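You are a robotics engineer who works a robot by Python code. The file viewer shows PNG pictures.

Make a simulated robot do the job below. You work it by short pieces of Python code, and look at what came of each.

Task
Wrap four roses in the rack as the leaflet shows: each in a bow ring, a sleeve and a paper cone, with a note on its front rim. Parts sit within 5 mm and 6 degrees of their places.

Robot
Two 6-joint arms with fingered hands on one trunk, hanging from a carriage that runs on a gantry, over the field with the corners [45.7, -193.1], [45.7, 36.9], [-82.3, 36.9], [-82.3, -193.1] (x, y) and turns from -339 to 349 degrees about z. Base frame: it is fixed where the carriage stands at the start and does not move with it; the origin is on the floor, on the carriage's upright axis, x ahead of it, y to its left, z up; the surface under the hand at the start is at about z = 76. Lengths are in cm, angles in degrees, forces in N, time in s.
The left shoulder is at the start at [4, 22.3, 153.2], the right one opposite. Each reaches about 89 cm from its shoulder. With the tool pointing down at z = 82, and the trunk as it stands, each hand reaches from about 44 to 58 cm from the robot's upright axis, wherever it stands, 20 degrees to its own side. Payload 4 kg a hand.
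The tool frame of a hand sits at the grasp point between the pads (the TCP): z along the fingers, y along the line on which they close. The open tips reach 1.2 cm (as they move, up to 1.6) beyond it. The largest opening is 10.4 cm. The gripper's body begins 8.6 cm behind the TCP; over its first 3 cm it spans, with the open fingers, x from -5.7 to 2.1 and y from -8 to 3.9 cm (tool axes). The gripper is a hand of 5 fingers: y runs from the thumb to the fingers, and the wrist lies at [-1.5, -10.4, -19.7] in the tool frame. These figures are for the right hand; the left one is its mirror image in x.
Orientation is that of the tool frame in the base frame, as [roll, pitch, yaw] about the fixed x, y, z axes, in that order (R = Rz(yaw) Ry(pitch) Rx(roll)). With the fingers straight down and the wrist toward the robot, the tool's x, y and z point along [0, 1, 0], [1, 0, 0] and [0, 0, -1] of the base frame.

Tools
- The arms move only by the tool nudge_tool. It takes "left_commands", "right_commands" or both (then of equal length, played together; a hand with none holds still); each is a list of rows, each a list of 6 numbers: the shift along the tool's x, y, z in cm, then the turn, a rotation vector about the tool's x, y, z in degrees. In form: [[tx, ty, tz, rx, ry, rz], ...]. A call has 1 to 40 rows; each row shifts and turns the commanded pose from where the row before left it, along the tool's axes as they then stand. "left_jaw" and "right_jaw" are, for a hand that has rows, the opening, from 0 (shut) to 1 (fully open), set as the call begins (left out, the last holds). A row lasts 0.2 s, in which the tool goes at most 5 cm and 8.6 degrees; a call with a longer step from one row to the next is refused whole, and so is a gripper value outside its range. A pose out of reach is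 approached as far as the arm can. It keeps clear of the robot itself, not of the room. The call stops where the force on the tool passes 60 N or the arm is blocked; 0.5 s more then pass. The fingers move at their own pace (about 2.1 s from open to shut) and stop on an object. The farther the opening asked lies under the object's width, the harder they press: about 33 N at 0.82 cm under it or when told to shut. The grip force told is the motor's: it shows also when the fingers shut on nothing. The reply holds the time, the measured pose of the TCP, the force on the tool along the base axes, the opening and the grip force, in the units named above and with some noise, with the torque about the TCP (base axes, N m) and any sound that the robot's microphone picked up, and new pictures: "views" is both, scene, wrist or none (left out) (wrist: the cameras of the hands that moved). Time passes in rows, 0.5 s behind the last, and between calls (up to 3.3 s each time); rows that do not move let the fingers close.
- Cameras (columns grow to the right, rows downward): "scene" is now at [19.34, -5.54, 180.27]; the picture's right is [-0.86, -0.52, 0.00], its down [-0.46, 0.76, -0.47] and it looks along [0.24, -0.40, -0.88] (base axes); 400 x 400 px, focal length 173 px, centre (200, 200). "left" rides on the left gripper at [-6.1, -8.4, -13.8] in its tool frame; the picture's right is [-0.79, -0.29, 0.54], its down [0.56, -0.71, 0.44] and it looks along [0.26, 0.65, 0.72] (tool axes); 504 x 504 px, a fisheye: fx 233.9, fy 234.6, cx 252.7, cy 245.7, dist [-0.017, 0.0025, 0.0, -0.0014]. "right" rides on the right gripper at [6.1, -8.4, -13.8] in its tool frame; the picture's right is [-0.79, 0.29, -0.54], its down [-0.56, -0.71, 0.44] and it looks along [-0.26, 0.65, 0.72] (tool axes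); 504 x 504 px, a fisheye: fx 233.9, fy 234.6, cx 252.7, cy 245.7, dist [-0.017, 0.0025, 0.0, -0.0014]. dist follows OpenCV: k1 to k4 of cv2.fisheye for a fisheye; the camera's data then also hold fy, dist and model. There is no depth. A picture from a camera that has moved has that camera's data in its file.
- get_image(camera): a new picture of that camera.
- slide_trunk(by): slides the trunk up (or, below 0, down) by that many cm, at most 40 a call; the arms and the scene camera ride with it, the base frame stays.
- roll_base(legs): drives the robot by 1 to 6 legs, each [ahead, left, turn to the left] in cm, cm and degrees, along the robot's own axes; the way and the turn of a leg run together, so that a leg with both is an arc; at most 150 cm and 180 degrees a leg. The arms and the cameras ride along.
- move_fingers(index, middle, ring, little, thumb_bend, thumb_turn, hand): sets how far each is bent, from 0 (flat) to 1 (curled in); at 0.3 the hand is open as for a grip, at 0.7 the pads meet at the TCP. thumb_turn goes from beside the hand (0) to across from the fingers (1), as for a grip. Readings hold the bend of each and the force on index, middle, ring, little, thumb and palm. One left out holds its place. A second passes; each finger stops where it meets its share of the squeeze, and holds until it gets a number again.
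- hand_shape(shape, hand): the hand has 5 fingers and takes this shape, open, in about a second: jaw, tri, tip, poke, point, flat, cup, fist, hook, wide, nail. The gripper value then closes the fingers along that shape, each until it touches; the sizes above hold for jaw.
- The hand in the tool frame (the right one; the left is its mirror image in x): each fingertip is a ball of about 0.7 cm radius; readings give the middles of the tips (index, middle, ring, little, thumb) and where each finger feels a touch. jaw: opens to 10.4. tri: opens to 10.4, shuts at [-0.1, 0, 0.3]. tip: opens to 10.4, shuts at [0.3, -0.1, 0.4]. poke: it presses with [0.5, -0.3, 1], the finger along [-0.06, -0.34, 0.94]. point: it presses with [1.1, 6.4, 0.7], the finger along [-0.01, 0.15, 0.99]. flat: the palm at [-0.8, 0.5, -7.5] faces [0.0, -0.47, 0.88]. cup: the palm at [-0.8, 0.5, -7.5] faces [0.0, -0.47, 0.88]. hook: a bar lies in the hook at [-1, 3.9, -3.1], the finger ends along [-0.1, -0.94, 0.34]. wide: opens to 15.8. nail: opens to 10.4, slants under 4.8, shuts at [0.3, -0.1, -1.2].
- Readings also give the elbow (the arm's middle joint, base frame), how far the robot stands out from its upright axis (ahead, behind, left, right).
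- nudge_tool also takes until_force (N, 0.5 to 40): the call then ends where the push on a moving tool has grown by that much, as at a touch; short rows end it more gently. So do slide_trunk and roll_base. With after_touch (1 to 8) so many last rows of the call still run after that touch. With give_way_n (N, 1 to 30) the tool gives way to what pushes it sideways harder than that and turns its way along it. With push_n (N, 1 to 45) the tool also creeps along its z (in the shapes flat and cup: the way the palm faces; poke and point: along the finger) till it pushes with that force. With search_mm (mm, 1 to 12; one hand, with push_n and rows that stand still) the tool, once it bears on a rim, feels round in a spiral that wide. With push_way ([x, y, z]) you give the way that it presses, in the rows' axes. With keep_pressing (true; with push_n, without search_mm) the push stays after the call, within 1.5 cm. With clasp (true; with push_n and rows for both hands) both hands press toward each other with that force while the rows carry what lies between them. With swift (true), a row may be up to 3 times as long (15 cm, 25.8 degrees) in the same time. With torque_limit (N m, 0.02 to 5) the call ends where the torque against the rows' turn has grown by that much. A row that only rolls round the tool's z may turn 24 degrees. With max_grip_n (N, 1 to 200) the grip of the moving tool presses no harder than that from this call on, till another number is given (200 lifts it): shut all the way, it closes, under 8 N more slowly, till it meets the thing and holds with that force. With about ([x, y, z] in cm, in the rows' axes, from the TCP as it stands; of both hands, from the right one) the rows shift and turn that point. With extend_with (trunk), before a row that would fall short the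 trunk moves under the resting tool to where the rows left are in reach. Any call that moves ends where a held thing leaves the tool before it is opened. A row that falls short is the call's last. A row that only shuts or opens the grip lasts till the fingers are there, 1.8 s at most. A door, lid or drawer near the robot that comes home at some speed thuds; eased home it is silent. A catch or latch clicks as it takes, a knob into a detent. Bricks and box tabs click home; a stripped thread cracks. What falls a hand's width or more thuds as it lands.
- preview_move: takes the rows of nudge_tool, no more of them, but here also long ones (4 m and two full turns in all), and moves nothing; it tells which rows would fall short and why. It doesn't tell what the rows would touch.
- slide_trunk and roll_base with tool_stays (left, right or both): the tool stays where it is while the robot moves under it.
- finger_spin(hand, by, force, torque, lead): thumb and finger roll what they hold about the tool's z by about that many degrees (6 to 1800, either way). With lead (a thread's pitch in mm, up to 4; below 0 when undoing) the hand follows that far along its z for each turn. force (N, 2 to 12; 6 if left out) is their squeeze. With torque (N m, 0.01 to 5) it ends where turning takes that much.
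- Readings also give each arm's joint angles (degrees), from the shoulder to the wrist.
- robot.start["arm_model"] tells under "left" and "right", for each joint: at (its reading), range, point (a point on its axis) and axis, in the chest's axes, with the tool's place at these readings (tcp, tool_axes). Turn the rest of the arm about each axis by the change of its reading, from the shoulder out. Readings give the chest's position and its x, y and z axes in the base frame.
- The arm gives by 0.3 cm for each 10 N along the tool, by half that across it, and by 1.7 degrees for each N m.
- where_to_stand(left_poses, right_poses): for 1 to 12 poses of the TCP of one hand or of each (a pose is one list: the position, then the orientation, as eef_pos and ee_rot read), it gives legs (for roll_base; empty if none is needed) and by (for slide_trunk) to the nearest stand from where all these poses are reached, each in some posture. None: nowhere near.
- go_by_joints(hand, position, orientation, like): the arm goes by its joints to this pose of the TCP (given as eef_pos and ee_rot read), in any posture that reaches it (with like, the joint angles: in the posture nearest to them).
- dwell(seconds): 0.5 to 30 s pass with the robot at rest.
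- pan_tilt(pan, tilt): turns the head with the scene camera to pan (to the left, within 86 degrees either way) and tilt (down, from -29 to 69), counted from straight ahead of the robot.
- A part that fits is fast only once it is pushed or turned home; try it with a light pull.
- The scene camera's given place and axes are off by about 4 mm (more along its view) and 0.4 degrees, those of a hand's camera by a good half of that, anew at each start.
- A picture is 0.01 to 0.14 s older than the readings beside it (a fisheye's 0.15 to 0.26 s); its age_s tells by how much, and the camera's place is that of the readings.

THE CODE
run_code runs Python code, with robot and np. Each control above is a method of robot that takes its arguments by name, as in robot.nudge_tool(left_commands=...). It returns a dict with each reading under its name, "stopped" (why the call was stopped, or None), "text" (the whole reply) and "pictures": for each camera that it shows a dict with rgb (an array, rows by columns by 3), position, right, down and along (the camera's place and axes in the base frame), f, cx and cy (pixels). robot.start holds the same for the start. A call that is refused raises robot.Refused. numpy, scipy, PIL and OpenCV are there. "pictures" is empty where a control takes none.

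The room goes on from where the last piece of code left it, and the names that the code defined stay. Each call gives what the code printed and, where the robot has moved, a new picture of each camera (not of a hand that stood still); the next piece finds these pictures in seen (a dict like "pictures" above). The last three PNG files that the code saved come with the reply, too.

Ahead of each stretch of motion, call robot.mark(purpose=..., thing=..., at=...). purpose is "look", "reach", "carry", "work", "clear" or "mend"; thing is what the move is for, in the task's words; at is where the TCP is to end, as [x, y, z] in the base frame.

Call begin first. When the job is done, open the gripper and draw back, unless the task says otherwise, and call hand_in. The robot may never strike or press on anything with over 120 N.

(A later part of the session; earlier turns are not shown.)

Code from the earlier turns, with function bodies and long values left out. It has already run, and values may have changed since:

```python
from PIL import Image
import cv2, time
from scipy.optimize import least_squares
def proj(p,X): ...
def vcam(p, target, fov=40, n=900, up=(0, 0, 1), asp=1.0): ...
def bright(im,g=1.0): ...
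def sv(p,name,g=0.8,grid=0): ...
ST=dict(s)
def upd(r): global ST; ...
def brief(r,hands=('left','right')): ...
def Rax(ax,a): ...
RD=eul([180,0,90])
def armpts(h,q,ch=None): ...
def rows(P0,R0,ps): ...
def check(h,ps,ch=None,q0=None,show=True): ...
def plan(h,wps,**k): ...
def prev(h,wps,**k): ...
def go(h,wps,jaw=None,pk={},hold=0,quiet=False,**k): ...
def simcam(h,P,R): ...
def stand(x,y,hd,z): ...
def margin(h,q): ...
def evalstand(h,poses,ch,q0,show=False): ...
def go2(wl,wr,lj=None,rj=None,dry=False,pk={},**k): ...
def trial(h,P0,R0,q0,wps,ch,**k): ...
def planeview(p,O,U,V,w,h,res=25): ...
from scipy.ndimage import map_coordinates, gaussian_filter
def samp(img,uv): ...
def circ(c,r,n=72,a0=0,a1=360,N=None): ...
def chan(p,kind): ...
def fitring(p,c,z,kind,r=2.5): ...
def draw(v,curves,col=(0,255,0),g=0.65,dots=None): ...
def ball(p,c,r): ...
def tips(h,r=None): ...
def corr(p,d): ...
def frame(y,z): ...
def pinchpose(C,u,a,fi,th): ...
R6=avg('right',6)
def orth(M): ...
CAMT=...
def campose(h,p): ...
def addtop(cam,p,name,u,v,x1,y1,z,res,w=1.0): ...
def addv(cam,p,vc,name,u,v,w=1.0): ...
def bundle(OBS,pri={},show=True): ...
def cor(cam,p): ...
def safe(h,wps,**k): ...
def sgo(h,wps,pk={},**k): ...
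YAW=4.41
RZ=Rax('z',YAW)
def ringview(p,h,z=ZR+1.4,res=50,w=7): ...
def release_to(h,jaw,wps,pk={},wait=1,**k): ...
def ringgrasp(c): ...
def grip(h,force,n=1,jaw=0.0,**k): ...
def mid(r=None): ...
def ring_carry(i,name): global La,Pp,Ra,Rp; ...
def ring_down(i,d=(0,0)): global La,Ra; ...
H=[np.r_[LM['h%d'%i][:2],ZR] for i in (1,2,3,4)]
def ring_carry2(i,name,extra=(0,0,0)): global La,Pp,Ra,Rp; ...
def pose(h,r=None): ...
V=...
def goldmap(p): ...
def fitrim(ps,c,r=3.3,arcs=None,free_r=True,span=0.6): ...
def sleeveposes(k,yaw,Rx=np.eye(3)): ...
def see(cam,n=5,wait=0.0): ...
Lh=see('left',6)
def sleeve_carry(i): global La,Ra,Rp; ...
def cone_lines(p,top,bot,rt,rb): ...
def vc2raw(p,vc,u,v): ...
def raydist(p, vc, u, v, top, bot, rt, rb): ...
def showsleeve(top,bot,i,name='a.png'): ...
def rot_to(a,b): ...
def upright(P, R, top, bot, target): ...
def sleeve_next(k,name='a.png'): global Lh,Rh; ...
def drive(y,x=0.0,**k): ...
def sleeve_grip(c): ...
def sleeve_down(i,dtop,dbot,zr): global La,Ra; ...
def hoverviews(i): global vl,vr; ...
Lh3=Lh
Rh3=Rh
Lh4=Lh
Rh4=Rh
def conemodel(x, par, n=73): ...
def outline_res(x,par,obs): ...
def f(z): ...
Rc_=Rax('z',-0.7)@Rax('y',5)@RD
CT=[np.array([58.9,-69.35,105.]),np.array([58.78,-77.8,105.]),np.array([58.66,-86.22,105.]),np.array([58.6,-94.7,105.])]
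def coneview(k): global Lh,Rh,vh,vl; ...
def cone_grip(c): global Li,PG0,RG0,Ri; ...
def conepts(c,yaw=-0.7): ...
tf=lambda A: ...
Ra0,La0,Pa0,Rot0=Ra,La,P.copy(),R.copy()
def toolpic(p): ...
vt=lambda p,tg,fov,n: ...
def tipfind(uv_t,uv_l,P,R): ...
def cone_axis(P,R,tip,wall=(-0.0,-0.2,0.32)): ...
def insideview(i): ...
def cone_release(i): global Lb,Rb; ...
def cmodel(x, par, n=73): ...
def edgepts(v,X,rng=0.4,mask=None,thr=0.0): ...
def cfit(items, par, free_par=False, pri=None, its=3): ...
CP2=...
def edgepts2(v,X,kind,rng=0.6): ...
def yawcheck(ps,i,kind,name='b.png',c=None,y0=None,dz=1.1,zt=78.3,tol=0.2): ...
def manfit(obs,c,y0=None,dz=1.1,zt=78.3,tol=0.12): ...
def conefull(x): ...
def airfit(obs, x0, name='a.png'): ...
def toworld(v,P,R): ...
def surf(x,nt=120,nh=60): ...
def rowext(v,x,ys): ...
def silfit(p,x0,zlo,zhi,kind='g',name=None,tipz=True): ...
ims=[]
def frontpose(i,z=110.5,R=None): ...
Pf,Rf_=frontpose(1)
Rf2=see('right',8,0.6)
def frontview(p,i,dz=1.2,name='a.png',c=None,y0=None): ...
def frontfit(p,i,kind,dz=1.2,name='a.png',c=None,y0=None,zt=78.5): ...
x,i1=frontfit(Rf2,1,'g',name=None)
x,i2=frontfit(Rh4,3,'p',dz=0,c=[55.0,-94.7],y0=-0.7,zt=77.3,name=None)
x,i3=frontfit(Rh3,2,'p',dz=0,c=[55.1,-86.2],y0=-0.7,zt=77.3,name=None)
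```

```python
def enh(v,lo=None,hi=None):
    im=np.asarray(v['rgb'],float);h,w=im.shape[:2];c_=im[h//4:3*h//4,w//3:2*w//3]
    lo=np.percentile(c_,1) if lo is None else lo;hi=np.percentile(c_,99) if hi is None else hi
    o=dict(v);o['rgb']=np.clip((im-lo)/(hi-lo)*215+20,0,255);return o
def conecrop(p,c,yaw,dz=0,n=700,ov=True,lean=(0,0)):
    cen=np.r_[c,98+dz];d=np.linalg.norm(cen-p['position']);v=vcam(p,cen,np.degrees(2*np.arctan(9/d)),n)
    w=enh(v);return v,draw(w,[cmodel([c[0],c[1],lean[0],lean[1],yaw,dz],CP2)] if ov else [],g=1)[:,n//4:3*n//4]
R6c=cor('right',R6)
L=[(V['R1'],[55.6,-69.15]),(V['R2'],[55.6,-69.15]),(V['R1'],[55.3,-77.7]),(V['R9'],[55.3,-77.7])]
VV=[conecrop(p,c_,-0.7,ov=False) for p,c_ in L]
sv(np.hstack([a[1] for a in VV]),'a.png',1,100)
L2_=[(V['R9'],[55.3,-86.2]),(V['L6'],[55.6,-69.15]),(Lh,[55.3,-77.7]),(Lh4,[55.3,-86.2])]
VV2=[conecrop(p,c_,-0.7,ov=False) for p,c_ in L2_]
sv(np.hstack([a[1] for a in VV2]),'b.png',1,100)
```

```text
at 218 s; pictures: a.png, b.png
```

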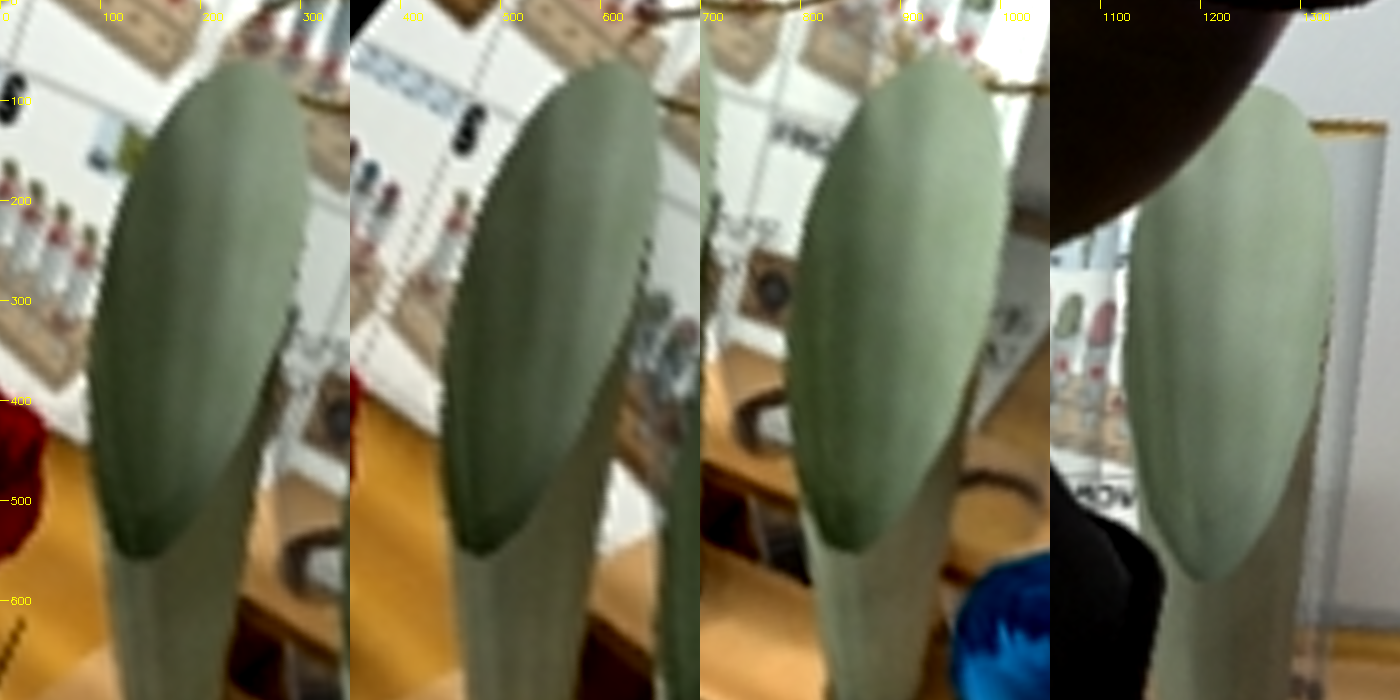

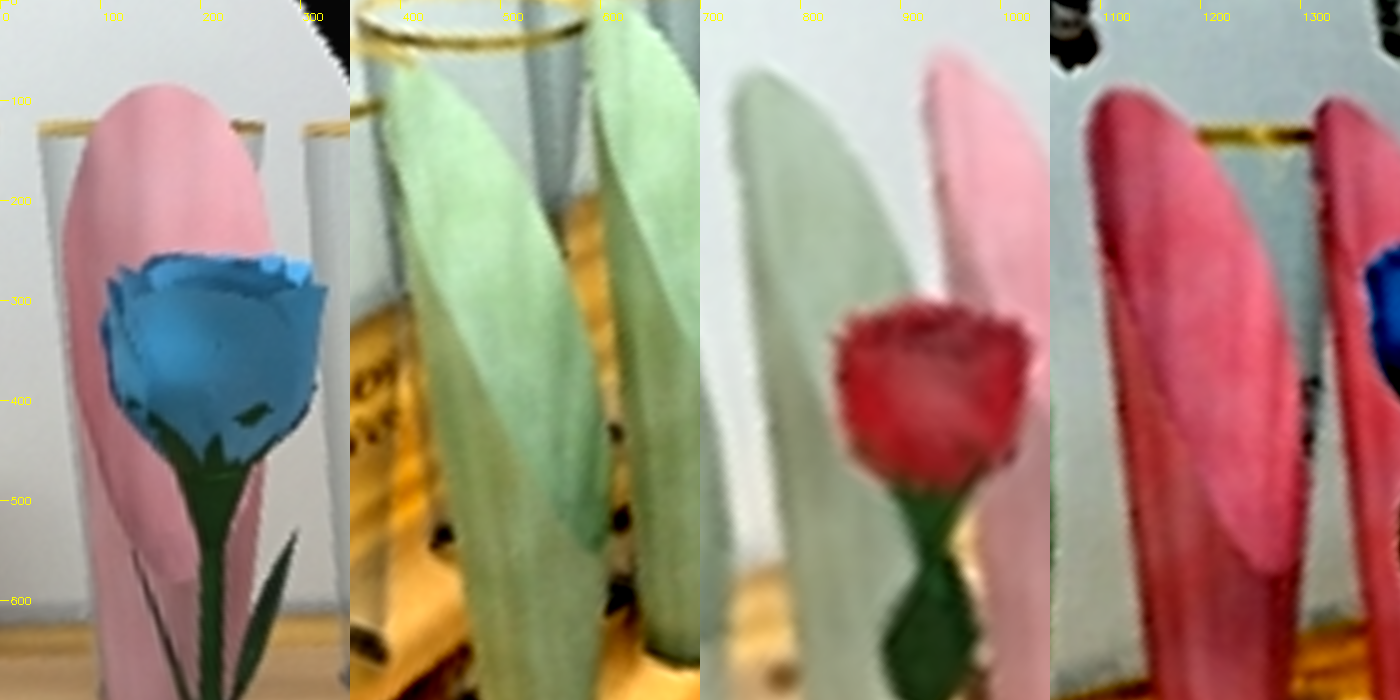

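```python
def sideres(v,x,par,pts):
    r99,k=par[:2];M=Rax('y',x[2])@Rax('x',-x[3]);c0=np.array([x[0],x[1],99+x[5]]);top=c0+M@[0,0,6];bot=c0+M@[0,0,-22]
    return [raydist(v,v,u,w,top,bot,r99+6*k,r99-22*k) for u,w in pts]
def outres(v,x,par,pts):
    X=cmodel(x,par,721);uv=proj(v,X);s_=v['f']/np.linalg.norm(X.mean(0)-v['position']);t=np.gradient(uv,axis=0);t/=np.linalg.norm(t,axis=1)[:,None]+1e-12;out=[]
    for q in pts:
        j=np.linalg.norm(uv-q,axis=1).argmin();d=np.array(q)-uv[j];out.append((d[0]*t[j,1]-d[1]*t[j,0])/s_)
    return out
def jointfit(D,x0s,par,free=True,pri=(0.5,0.5,0.6,0.6,30,0.3)):
    # D: (cone index, view, outline, side); each view has its own small shift
    n=len(x0s);x0s=np.array(x0s,float);par=np.array(par,float)
    def un(z): return z[:6*n].reshape(n,6),z[6*n:6*n+2*len(D)].reshape(-1,2),(z[-5:] if free else par)
    def sh(v,o): w=dict(v);w['cx']=v['cx']+o[0];w['cy']=v['cy']+o[1];return w
    def f(z):
        xs,of,p=un(z);out=[]
        for (i,v,o_,s_),o in zip(D,of):
            w=sh(v,o);sc_=v['f']/np.linalg.norm(np.r_[xs[i][:2],99+xs[i][5]]-v['position'])
            out+=list(np.array(outres(w,xs[i],p,o_))/0.08)+list(np.array(sideres(w,xs[i],p,s_))/0.08)+list(o/sc_/0.25)
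        out+=list(((xs-x0s)/pri).ravel())
        if free: out+=list((p-par)/[0.2,0.004,0.3,0.4,0.3])
        return np.array(out)
    o=least_squares(f,np.r_[x0s.ravel(),np.zeros(2*len(D)),par if free else []],loss='soft_l1',x_scale='jac')
    xs,of,p=un(o.x);sd=np.sqrt(np.diag(np.linalg.pinv(o.jac.T@o.jac)))
    for i in range(n):print(xs[i],'sd yaw',sd[6*i+4].round(2))
    print('par',p,'rms',np.sqrt(np.mean(o.fun**2)).round(2));ims=[]
    for (i,v,o_,s_),oo in zip(D,of):
        im=draw(enh(sh(v,oo)),[cmodel(xs[i],p)],g=1)
        for a in list(o_)+list(s_): cv2.circle(im,(int(a[0]),int(a[1])),2,(255,255,0),-1)
        ims.append(im[:,175:525])
    return xs,p,np.hstack(ims)
sf=lambda L,k:[(u-350*k+175,v) for u,v in L]
DD=[(0,VV[0][0],sf([(247,62),(290,85),(305,150),(298,250),(275,350),(232,460),(185,530),(135,560),(105,535),(90,440),(88,370),(103,260),(140,150),(190,88)],0),sf([(103,560),(115,690),(255,480),(225,690)],0)),
(0,VV[1][0],sf([(610,62),(648,85),(660,150),(645,260),(612,370),(565,470),(520,535),(482,560),(452,530),(441,440),(447,340),(475,220),(525,120),(565,78)],1),sf([(452,580),(460,690),(612,450),(575,690)],1)),
(1,VV[2][0],sf([(930,58),(985,90),(1006,170),(998,280),(965,390),(920,480),(880,535),(848,553),(815,525),(795,440),(790,330),(803,220),(835,135),(885,78)],2),sf([(815,580),(828,690),(955,480),(935,640)],2)),
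(1,VV[3][0],sf([(1262,87),(1305,120),(1330,200),(1328,300),(1305,420),(1270,515),(1235,568),(1205,582),(1175,560),(1145,490),(1127,380),(1127,290),(1138,215)],3),sf([(1310,480),(1292,690),(1168,690)],3)),
(0,VV2[1][0],sf([(405,58),(390,110),(415,240),(465,360),(520,460),(570,530),(595,553),(608,500),(600,400),(570,280),(510,160),(450,85)],1),sf([(430,400),(472,690),(602,600),(598,690)],1)),
(2,VV2[3][0],sf([(1118,88),(1090,130),(1110,260),(1160,390),(1205,500),(1245,560),(1272,574),(1298,520),(1300,400),(1275,290),(1230,180),(1175,115)],3),sf([(1122,450),(1155,690),(1295,690)],3))]
xs,CP3,im=jointfit(DD,[[55.6,-69.2,0.7,0,0,0],[55.3,-77.7,0.5,0,0,0],[55.3,-86.2,0.5,0,0,0]],CP2)
Image.fromarray(im).resize((1500,500)).save('a.png')
for d in DD:
    jointfit([(0,)+d[1:]],[xs[d[0]]*[1,1,1,1,0,1]],CP3,False)
```

```text
[ 55.73 -69.15   1.67  -0.11   6.31   0.02] sd yaw 0.8
[ 55.69 -77.66   0.82   0.27  -1.52  -0.04] sd yaw 1.15
[ 55.72 -86.23   1.15   0.59  -1.35  -0.04] sd yaw 1.4
par [ 2.71  0.09 98.66  6.27  0.03] rms 0.8
[ 55.74 -69.17   1.72  -0.05   6.3   -0.07] sd yaw 1.53
par [ 2.71  0.09 98.66  6.27  0.03] rms 0.62
[ 55.87 -69.09   1.86  -0.26   8.15  -0.07] sd yaw 1.24
par [ 2.71  0.09 98.66  6.27  0.03] rms 0.43
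[ 55.58 -77.73   0.96   0.1   -1.01  -0.1 ] sd yaw 1.72
par [ 2.71  0.09 98.66  6.27  0.03] rms 0.76
[ 55.77 -77.56   0.61   0.61  -2.31  -0.05] sd yaw 1.47
par [ 2.71  0.09 98.66  6.27  0.03] rms 0.62
[ 55.65 -69.02   1.95  -0.02   5.14   0.17] sd yaw 1.27
par [ 2.71  0.09 98.66  6.27  0.03] rms 0.79
[ 55.83 -86.27   1.28   0.77  -1.75  -0.06] sd yaw 1.35
par [ 2.71  0.09 98.66  6.27  0.03] rms 0.59
at 218 s; pictures: a.png
```

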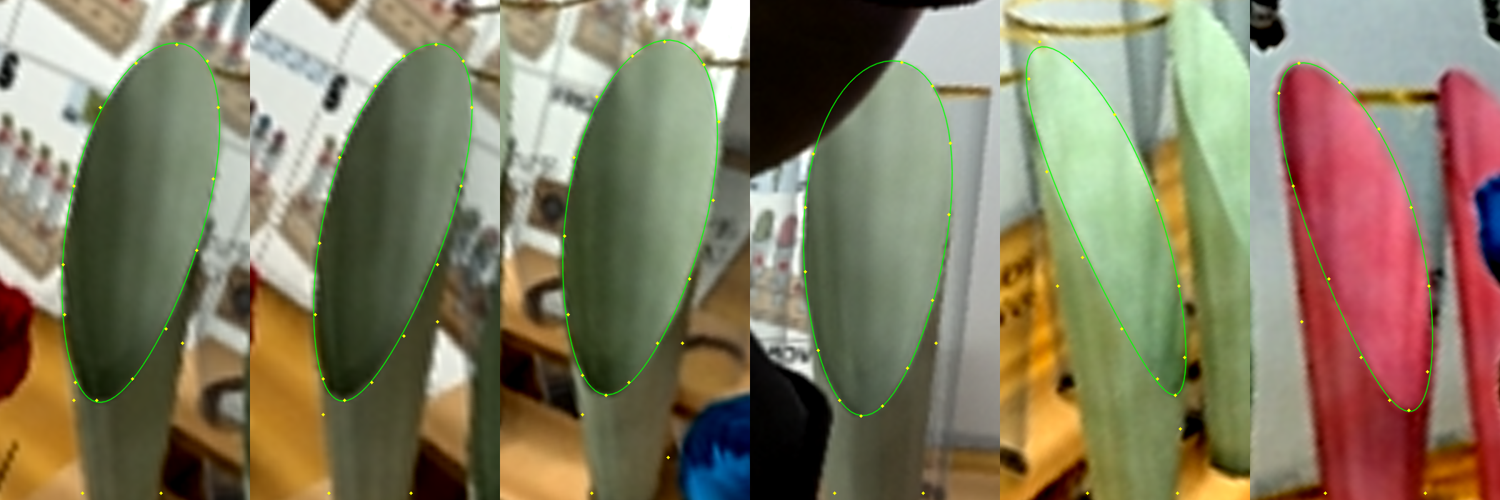

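```python
CP2=CP3
robot.mark(purpose='mend',thing='green paper cone',at=[53.5,-29.05,106.3])
psi=14.0;Rm=Rax('z',psi-1)@Rax('y',5)@RD
Pm=np.r_[H[1][:2]+3.35*np.array([np.cos(np.radians(psi)),np.sin(np.radians(psi))]),106.3]+Rm@[0.15,0.1,0]
r=sgo('right',[(Pm+[0.2,-1,3.5],Rm,1.5),(Pm+[0.12,0,1.6],Rm)],pk=dict(v=2.5))
Rh=see('right',6,0.6);Lh=see('left',10)
P,R=pose('right');T=np.array(ST['right_fingertips'])@R.T+P;print(T[[0,1,4]])
X=cmodel([H[1][0],H[1][1],0,0,psi,1.3],CP2);cc=np.r_[H[1][:2],105.0]
vh=vcam(Rh,cc+[1,0,-1],50,750);i1=draw(vh,[X,circ(cc,3.52)]+[ball(vh,T[i],.7) for i in(0,1,4)],g=0.75)
vl=vcam(Lh,cc+[2,0,0],16,750);i2=draw(vl,[X,circ(cc,3.52)]+[ball(vl,T[i],.7) for i in(0,1,4)],g=0.75)
sv(np.hstack([i1,i2[:,75:675]]),'a.png',1,100)
```

```text
right 6 rows; err 0.0 qmin [ 17.  -0.   0.  76.   7. -66. -15.] qmax [ 18.   6.   0.  81.   8. -63.  -2.] maxstep 4.4 end [ 18.  -0.   0.  76.   7. -63. -15.]
t 220.0 stopped None base [-3.22, -3.55, 0.1] chest [-3.06, -3.93, 161.74]
  right [53.55, -28.73, 107.88] [-174.9, 0.1, 102.8] F [-0.2, -0.1, 0.9] T [0.01, -0.02, 0.0] w 2.8 g 0.1 ff [0.0, 0.0, 0.0, 0.0, 0.1, 0.0] q [17.9, -0.2, 0.0, 76.7, 7.2, -63.4, -14.3]
  off [-0.1   0.04 -0.03] [-0.13  0.07 -0.23]
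[[ 55.56 -27.67 107.32]
 [ 55.79 -29.3  107.28]
 [ 51.33 -29.25 107.74]]
at 220 s; pictures: scene, right, a.png
```

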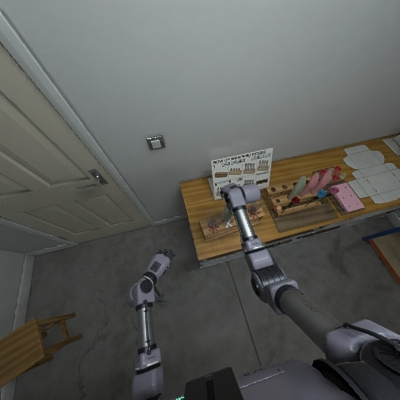

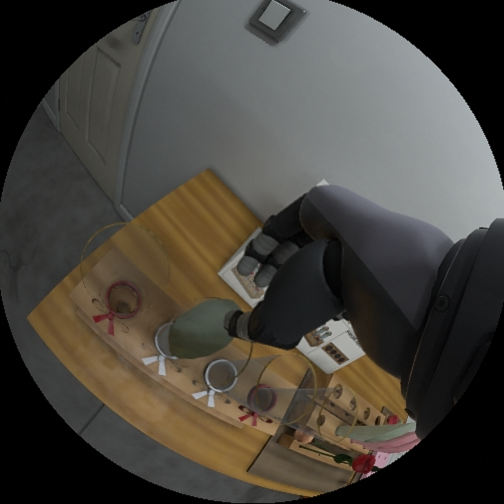

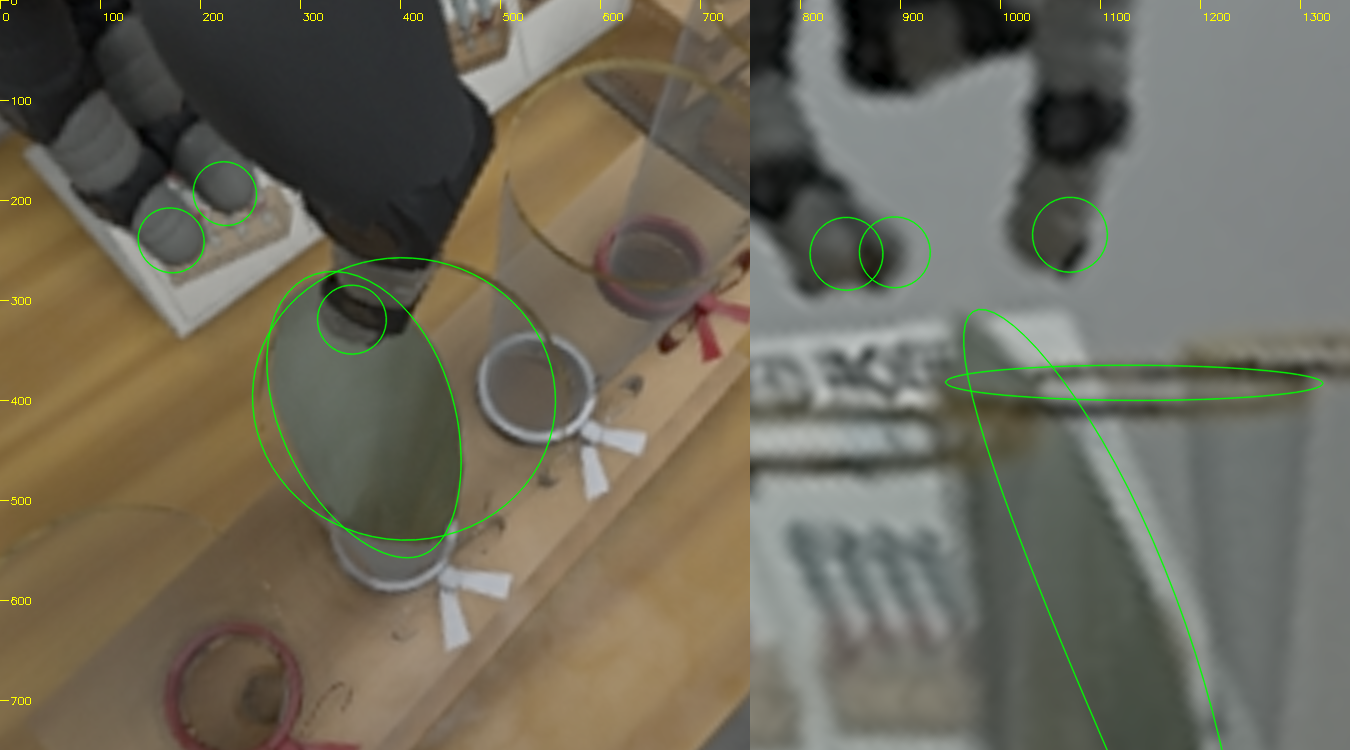

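```python
P,R=pose('right')
r=go('right',[(P+[-0.12,-0.1,-1.5],Rm)],pk=dict(v=0.5),until_force=1.5)
if r['stopped']:
    P,R=pose('right');go('right',[(P+[0,0,0.15],R)])
r=grip('right',5,n=4);print(r['right_fingertips'])
Ri=see('right',6,0.3);Li=see('left',10)
vh=vcam(Ri,cc+[1,0,-1],50,750);i1=draw(vh,[X,circ(cc,3.52)],g=0.75)
vl=vcam(Li,cc+[2,0,0],16,750);i2=draw(vl,[X,circ(cc,3.52)],g=0.75)
sv(np.hstack([i1,i2[:,75:675]]),'a.png',1,100)
vA_,iA=conecrop(Lh,H[1][:2],0,1.2,ov=False);vB_,iB=conecrop(Li,H[1][:2],0,1.2,ov=False)
sv(np.hstack([iA,iB]),'b.png',1,100)
```

```text
t 221.3 stopped None base [-3.22, -3.55, 0.1] chest [-3.07, -3.93, 161.74]
  right [53.63, -28.8, 106.37] [-175.1, -0.3, 103.2] F [0.1, -0.7, -0.1] T [0.03, -0.01, 0.0] w 2.8 g 0.0 ff [0.1, 0.1, 0.0, 0.0, 0.1, 0.0] q [18.1, 0.0, 0.0, 73.6, 8.3, -60.6, -15.2]
  off [ 0.13  0.06 -0.03] [ 0.26 -0.    0.15]
t 223.5 stopped None base [-3.22, -3.55, 0.1] chest [-3.06, -3.93, 161.74]
  right [53.63, -28.8, 106.4] [-175.1, -0.2, 103.2] F [0.1, -0.7, 0.7] T [0.0, -0.03, -0.01] w 0.01 g 4.8 ff [3.4, 2.1, 0.0, 0.0, 5.7, 0.0] q [18.1, 0.0, 0.0, 73.7, 8.2, -60.7, -15.2]
   left_mean force [0.09, -0.04, 0.05]
   right_mean force [-0.04, 0.01, 0.25]
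   right_touch [[0.51, -0.22, 0.41], [-0.77, 0.0, 0.46], None, None, [0.1, -0.18, 0.43]]
[[0.57, 0.44, 0.4], [-1.04, 0.48, 0.41], [-2.59, -0.7, -6.03], [-4.17, -1.04, -6.64], [0.02, -0.81, 0.35]]
at 224 s; pictures: scene, right, a.png, b.png
```

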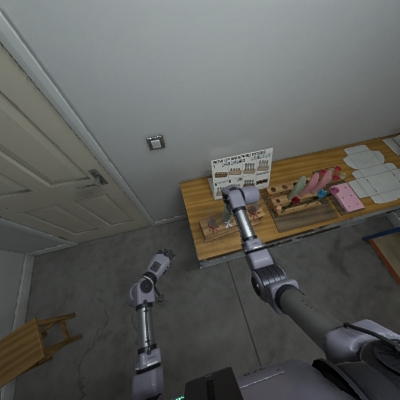

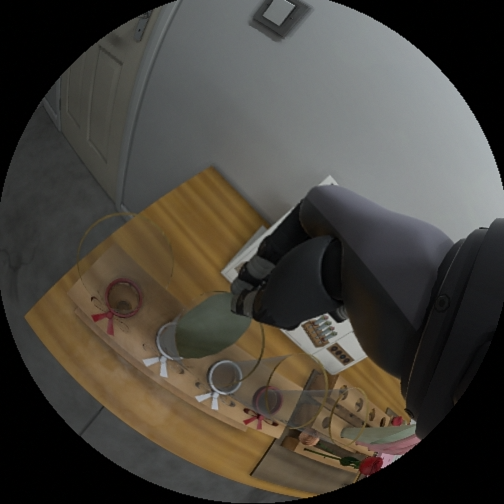

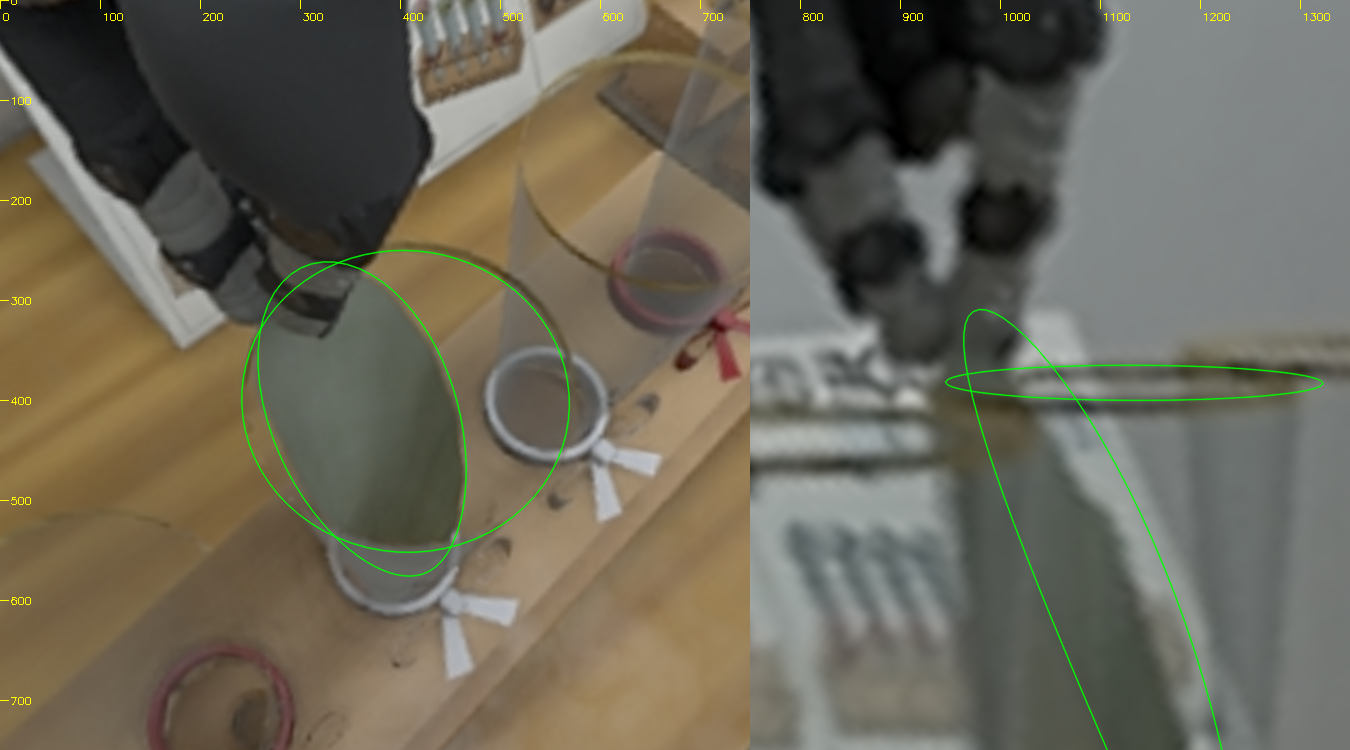

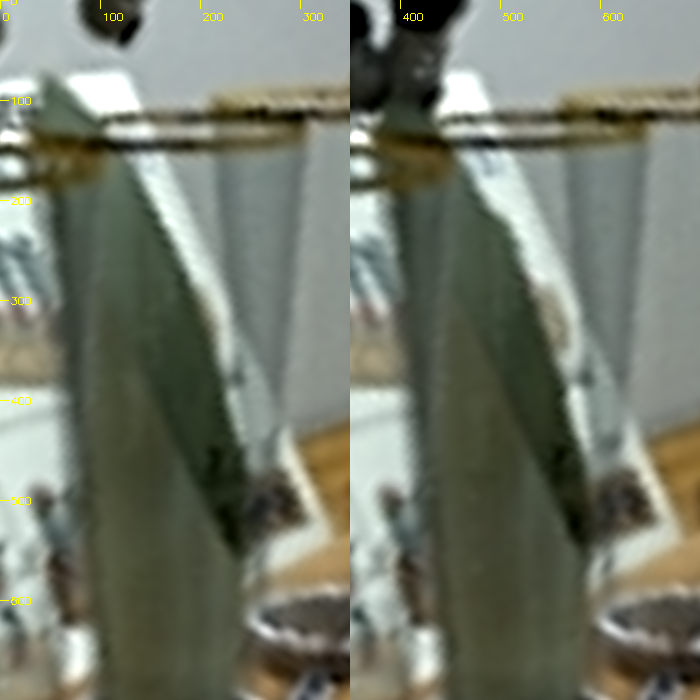

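```python
c=H[1][:2]
pa=sf([(48,74),(105,125),(145,195),(185,270),(213,345),(235,430),(243,500),(150,380),(190,465),(235,553)],0)
pb=sf([(448,145),(480,200),(520,255),(545,330),(568,410),(587,490),(470,325),(510,390),(550,475),(585,545)],1)
xa,_,i1=jointfit([(0,vA_,pa,sf([(240,600),(232,690),(97,600),(103,690)],0))],[[c[0],c[1],0,0,12,1.2]],CP2,False)
xb,_,i2=jointfit([(0,vB_,pb,sf([(585,600),(580,690),(440,600),(448,690)],1))],[[c[0],c[1],0,0,12,1.2]],CP2,False)
Image.fromarray(np.hstack([i1,i2])).save('a.png')
```

```text
[ 50.9  -30.34   0.04   0.18  19.24   1.17] sd yaw 1.1
par [ 2.71  0.09 98.66  6.27  0.03] rms 0.66
[ 50.88 -29.96   0.59   0.72  24.77   1.3 ] sd yaw 1.25
par [ 2.71  0.09 98.66  6.27  0.03] rms 1.01
at 224 s; pictures: a.png
```

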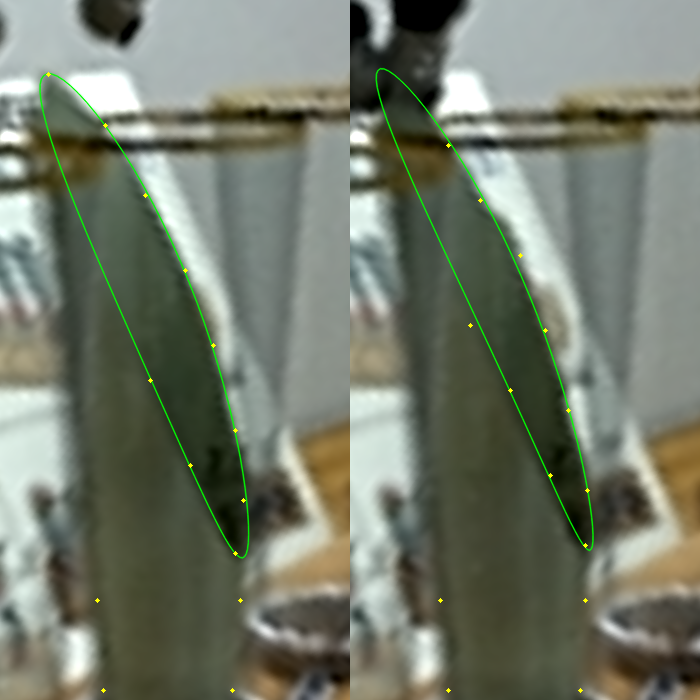

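```python
v1=vcam(Rh,np.r_[c,99],30,700);v2=vcam(Ri,np.r_[c,99],30,700)
sv(np.hstack([enh(v1)['rgb'],enh(v2)['rgb']]),'a.png',1,100)
```

```text
at 224 s; pictures: a.png
```

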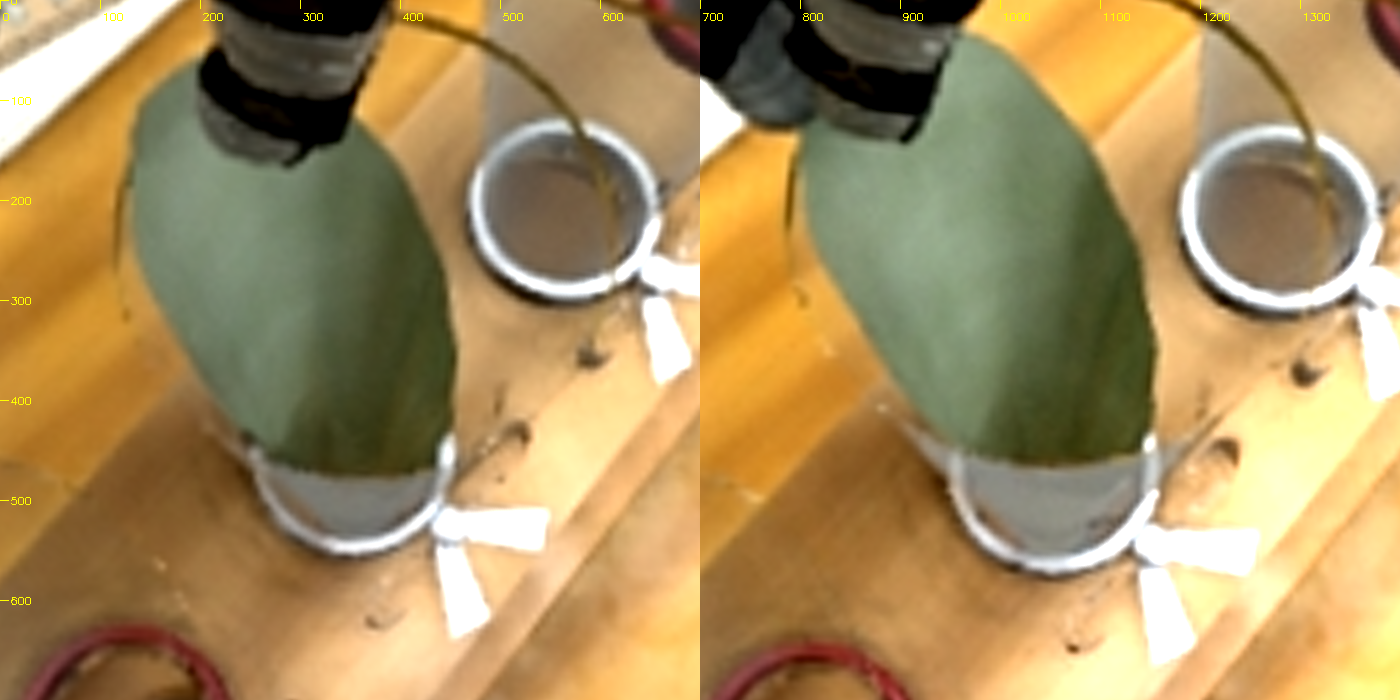

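```python
p1=[(195,60),(140,100),(130,180),(150,280),(190,370),(240,445),(355,118),(400,180),(440,265),(458,350),(452,420)]
p2=[(105,130),(103,190),(140,285),(190,370),(245,445),(265,32),(320,65),(390,150),(435,250),(458,345),(455,420)]
rc=np.r_[c+[0.1,0],89.25]
print(proj(v1,rc),proj(v2,rc))
o1=np.array([355,458])-proj(v1,rc);o2=np.array([357,474])-proj(v2,rc)
manfit([(v1,p1,o1)],c,dz=1.2);manfit([(v2,p2,o2)],c,dz=1.2);
```

```text
[347.18 454.67] [347.12 465.66]
[ 0.05 -0.03  0.12 -0.16 10.57  1.16] sd [0.14 0.09 0.46 0.34 3.26 0.28] rms 0.7666770180346482
[ 0.27 -0.16  0.66 -0.52 14.47  1.1 ] sd [0.17 0.09 0.54 0.32 2.92 0.29] rms 0.5293869253360687
at 224 s; pictures: a.png
```

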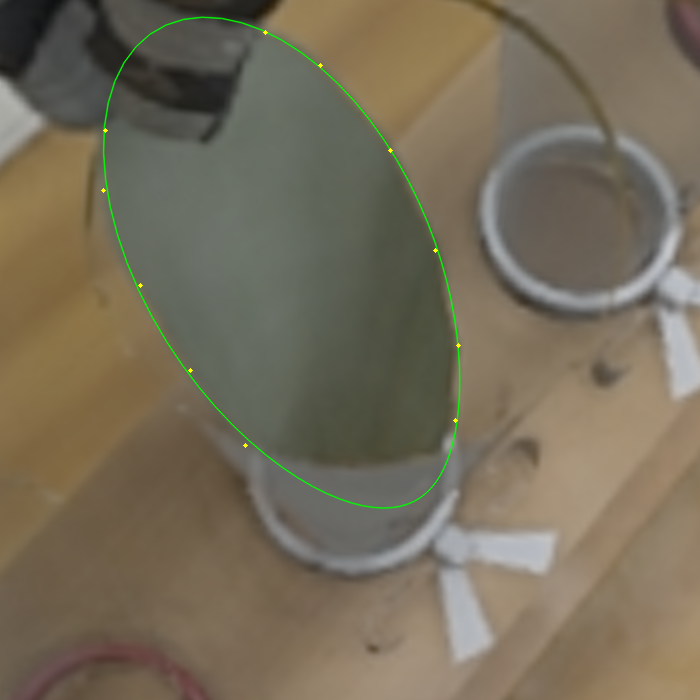

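```python
def arc(P,R,cen,ang,n,d=(0,0,0)):
    return [(cen+Rax('z',ang*t)@(P-cen)+np.array(d)*t,Rax('z',ang*t)@R) for t in np.sin(np.linspace(0,np.pi/2,n+1)[1:])]
P,R=pose('right');ps=arc(P,R,np.r_[c,0]+[0,0,0],-17,6,(-0.12,0,0.1))
r=upd(robot.nudge_tool(right_commands=rows(P,R,ps)));brief(r,('right',))
Ri=see('right',6,0.6);Li=see('left',12)
vB_,iB=conecrop(Li,c,YAW,1.3,ov=False);_,iC=conecrop(Li,c+[0.15,0.1],YAW,1.3,ov=True)
v2=vcam(Ri,np.r_[c,99],30,700)
sv(np.hstack([iB,iC,enh(v2)['rgb']]),'a.png',1,100)
```

```text
t 225.1 stopped None base [-3.22, -3.55, 0.1] chest [-3.07, -3.93, 161.74]
  right [53.53, -29.83, 106.39] [-175.3, -0.1, 86.1] F [0.8, 0.1, -0.7] T [0.0, 0.01, 0.0] w 0.01 g 5.1 ff [3.8, 2.0, 0.1, 0.1, 5.6, 0.0] q [16.7, -2.0, 0.0, 73.5, -4.6, -57.9, 5.2]
   right_touch [[0.52, -0.21, 0.51], [-0.63, -0.15, 0.5], None, None, [0.03, -0.32, 0.4]]
at 225 s; pictures: scene, right, a.png
```

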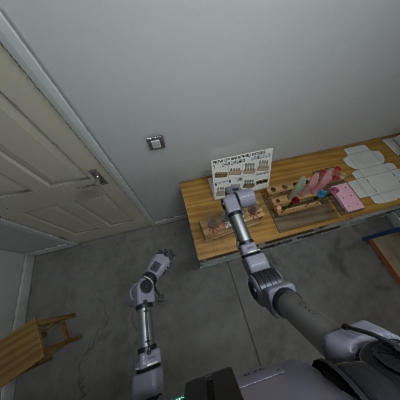

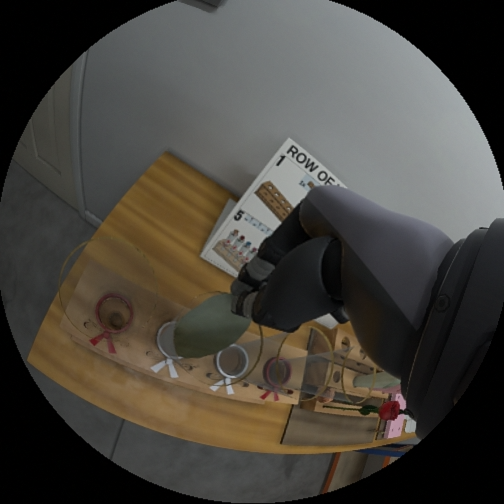

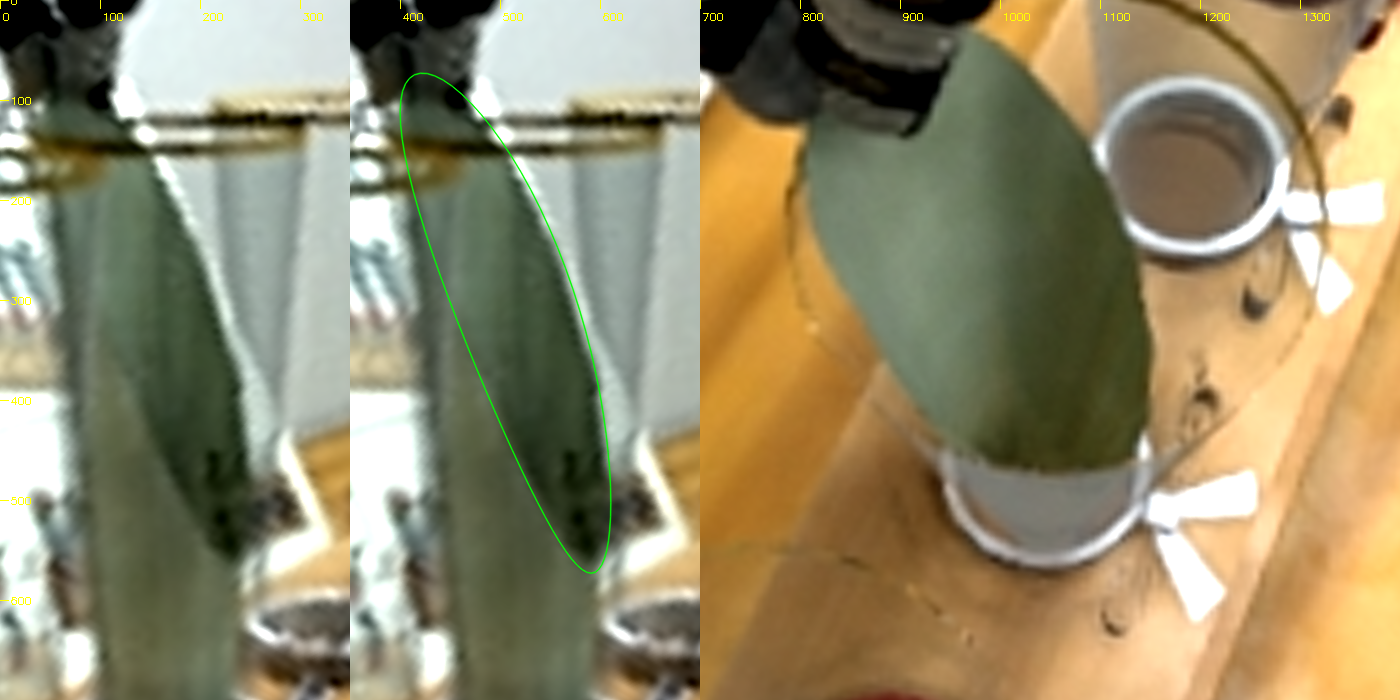

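```python
pb=sf([(120,120),(155,170),(195,250),(225,330),(243,410),(250,490),(105,335),(135,405),(165,465),(200,530),(230,560)],0)
xb,_,i2=jointfit([(0,vB_,pb,sf([(240,600),(232,690),(97,600),(103,690)],0))],[[c[0],c[1],0,0,5,1.3]],CP2,False)
P,R=pose('right');by=ST['robot x, y, heading'][1]
robot.mark(purpose='clear',thing='green paper cone',at=[58,-31,110])
Rcg=Rax('z',-5)@Rc_
release_to('right',0.28,[(P+[0,0,2.2],R,1.0),([58,P[1]-1,110],Rcg)],wait=2,pk=dict(v=2))
Rb=see('right',6,0.6);Lb=see('left',12)
vC,iB=conecrop(Lb,c,YAW,1.3,ov=False);_,iC=conecrop(Lb,c+[0.15,0.1],YAW,1.3,ov=True)
sv(np.hstack([iB,iC]),'b.png',1,100)
def cone_reach(k):
    global Rh,Lh
    robot.mark(purpose='reach',thing='paper cone',at=(CT[k]-[0,0,0.6]).round(1).tolist())
    drive(CT[k][1]+26.5,x=-3)
    sgo('right',[(CT[k]+[0.15,0,2.6],Rcg)],pk=dict(v=1.5))
    Rh=see('right',6,0.6);Lh=see('left',8)
    P,R=pose('right');T=np.array(ST['right_fingertips'])@R.T+P;print(T[[0,1,4]])
    X=cmodel([CT[k][0]-3.38,CT[k][1],0.7,0,-1,0],CP2)
    vh=vcam(Rh,CT[k]-[2,0,3],50,750);i1=draw(vh,[X]+[ball(vh,T[i],.7) for i in(0,1,4)],g=0.75)
    vl=vcam(Lh,CT[k]-[1,0,3],20,750);i2=draw(vl,[X]+[ball(vl,T[i],.7) for i in(0,1,4)],g=0.75)
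    sv(np.hstack([i1,i2[:,75:675]]),'a.png',1,100)
CT[1]=np.array([58.8,-77.68,105.]);CT[2]=np.array([58.7,-86.2,105.]);CT[3]=np.array([58.6,-94.68,105.])
cone_reach(1)
```

```text
[ 50.91 -30.2    0.48   0.53   5.66   1.31] sd yaw 1.08
par [ 2.71  0.09 98.66  6.27  0.03] rms 0.66
right 6 rows; err 0.0 qmin [ 17.  -2.   0.  68.  -5. -62.   5.] qmax [ 25.  -1.   0.  76.  -5. -59.   7.] maxstep 3.4 end [ 25.  -1.   0.  68.  -5. -61.   7.]
t 228.3 stopped None base [-3.22, -3.55, 0.1] chest [-3.06, -3.93, 161.74]
  right [58.0, -30.86, 110.12] [-174.9, -0.3, 84.6] F [-0.5, -0.1, -0.3] T [0.02, 0.01, -0.03] w 2.78 g 0.1 ff [0.0, 0.1, 0.1, 0.1, 0.0, 0.0] q [24.9, -0.9, 0.0, 68.1, -3.9, -61.4, 6.4]
drive [-3.09, -51.8, 0.2] None 231.4
right 4 rows; err 0.0 qmin [ 25.  -2.   0.  61.  -6. -60.   7.] qmax [ 27.  -1.   0.  67.  -4. -56.   8.] maxstep 2.7 end [ 27.  -2.   0.  61.  -6. -56.   8.]
t 232.4 stopped None base [-3.09, -51.85, 0.2] chest [-2.87, -51.73, 161.59]
  right [58.96, -77.81, 107.65] [-174.8, -0.3, 84.5] F [0.9, 0.1, 1.3] T [0.01, -0.01, -0.01] w 2.78 g 0.1 ff [0.0, 0.0, 0.1, 0.0, 0.0, 0.0] q [26.7, -1.7, 0.0, 60.6, -5.4, -55.7, 7.9]
  off [ 0.08 -0.15  0.06] [0.29 0.12 0.14]
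[[ 61.26 -77.29 107.04]
 [ 60.92 -79.   107.1 ]
 [ 56.71 -77.6  107.57]]
at 232 s; pictures: scene, right, left, b.png, a.png
```

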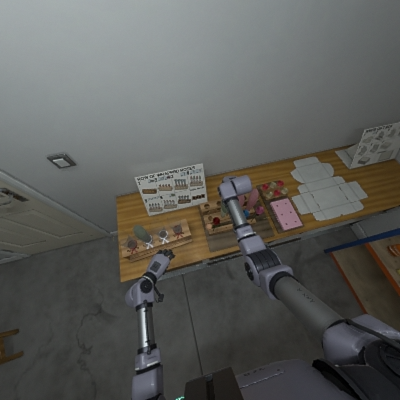

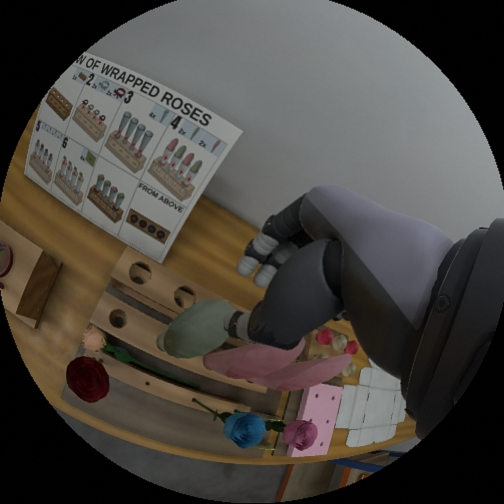

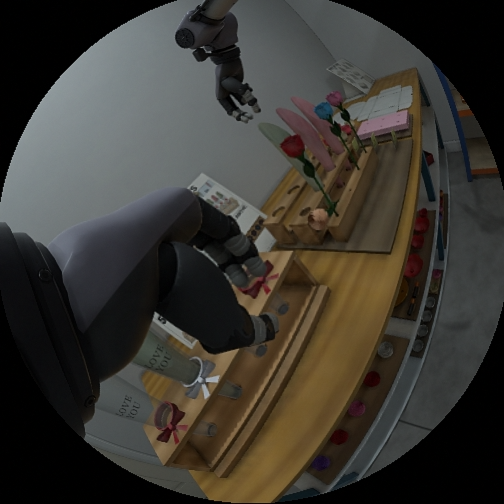

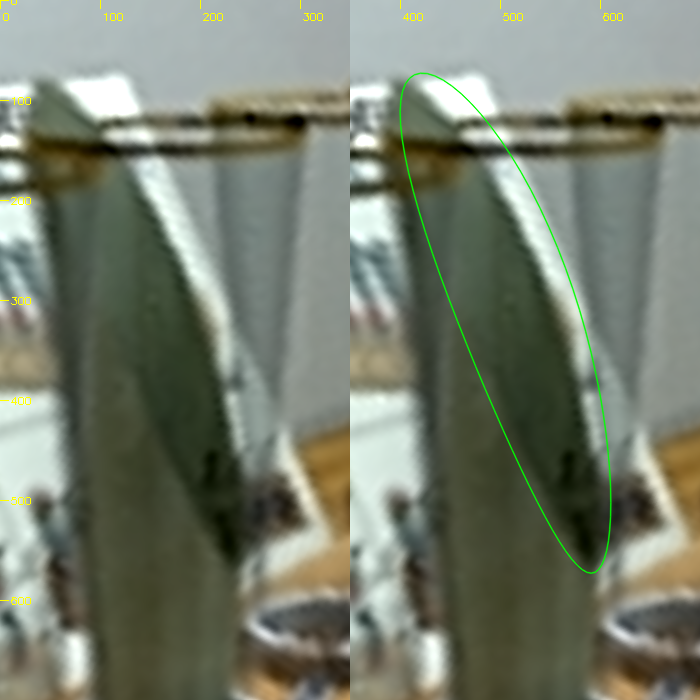

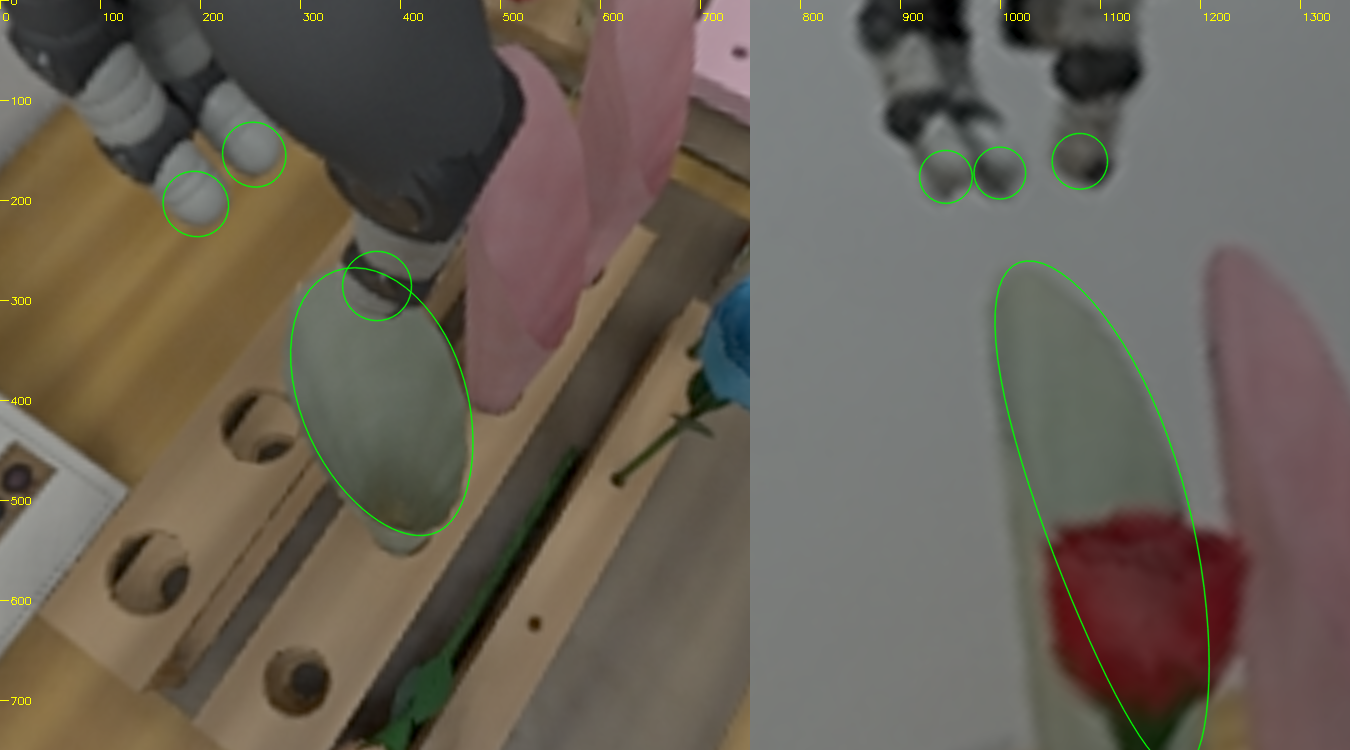

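```python
Lx=see('left',16);print(Lx['position'])
v=vcam(Lx,np.r_[c,93],24,800)
im=np.asarray(v['rgb'],float);roi=im[250:550,300:500];lo,hi=np.percentile(roi,2),np.percentile(roi,99);w=dict(v);w['rgb']=np.clip((im-lo)/(hi-lo)*200+30,0,255)
i2=draw(w,[cmodel([c[0],c[1],0,0,YAW,1.25],CP2)],g=1)
w2=dict(w);w2['rgb']=i2;i2=draw(w2,[cmodel([c[0],c[1],0,0,YAW+12,1.25],CP2)],g=1,col=(255,0,0))
sv(np.hstack([bright(w['rgb'],1)[:,100:700],i2[:,100:700]]),'a.png',1,100)
Sx=see('scene',16);v3=vcam(Sx,np.r_[c,98],14,700);sv(np.hstack([enh(v3)['rgb'],draw(enh(v3),[cmodel([c[0],c[1],0,0,YAW,1.25],CP2)],g=1)]),'b.png',1,100)
```

```text
[ 20.3  -37.89 109.6 ]
at 232 s; pictures: a.png, b.png
```

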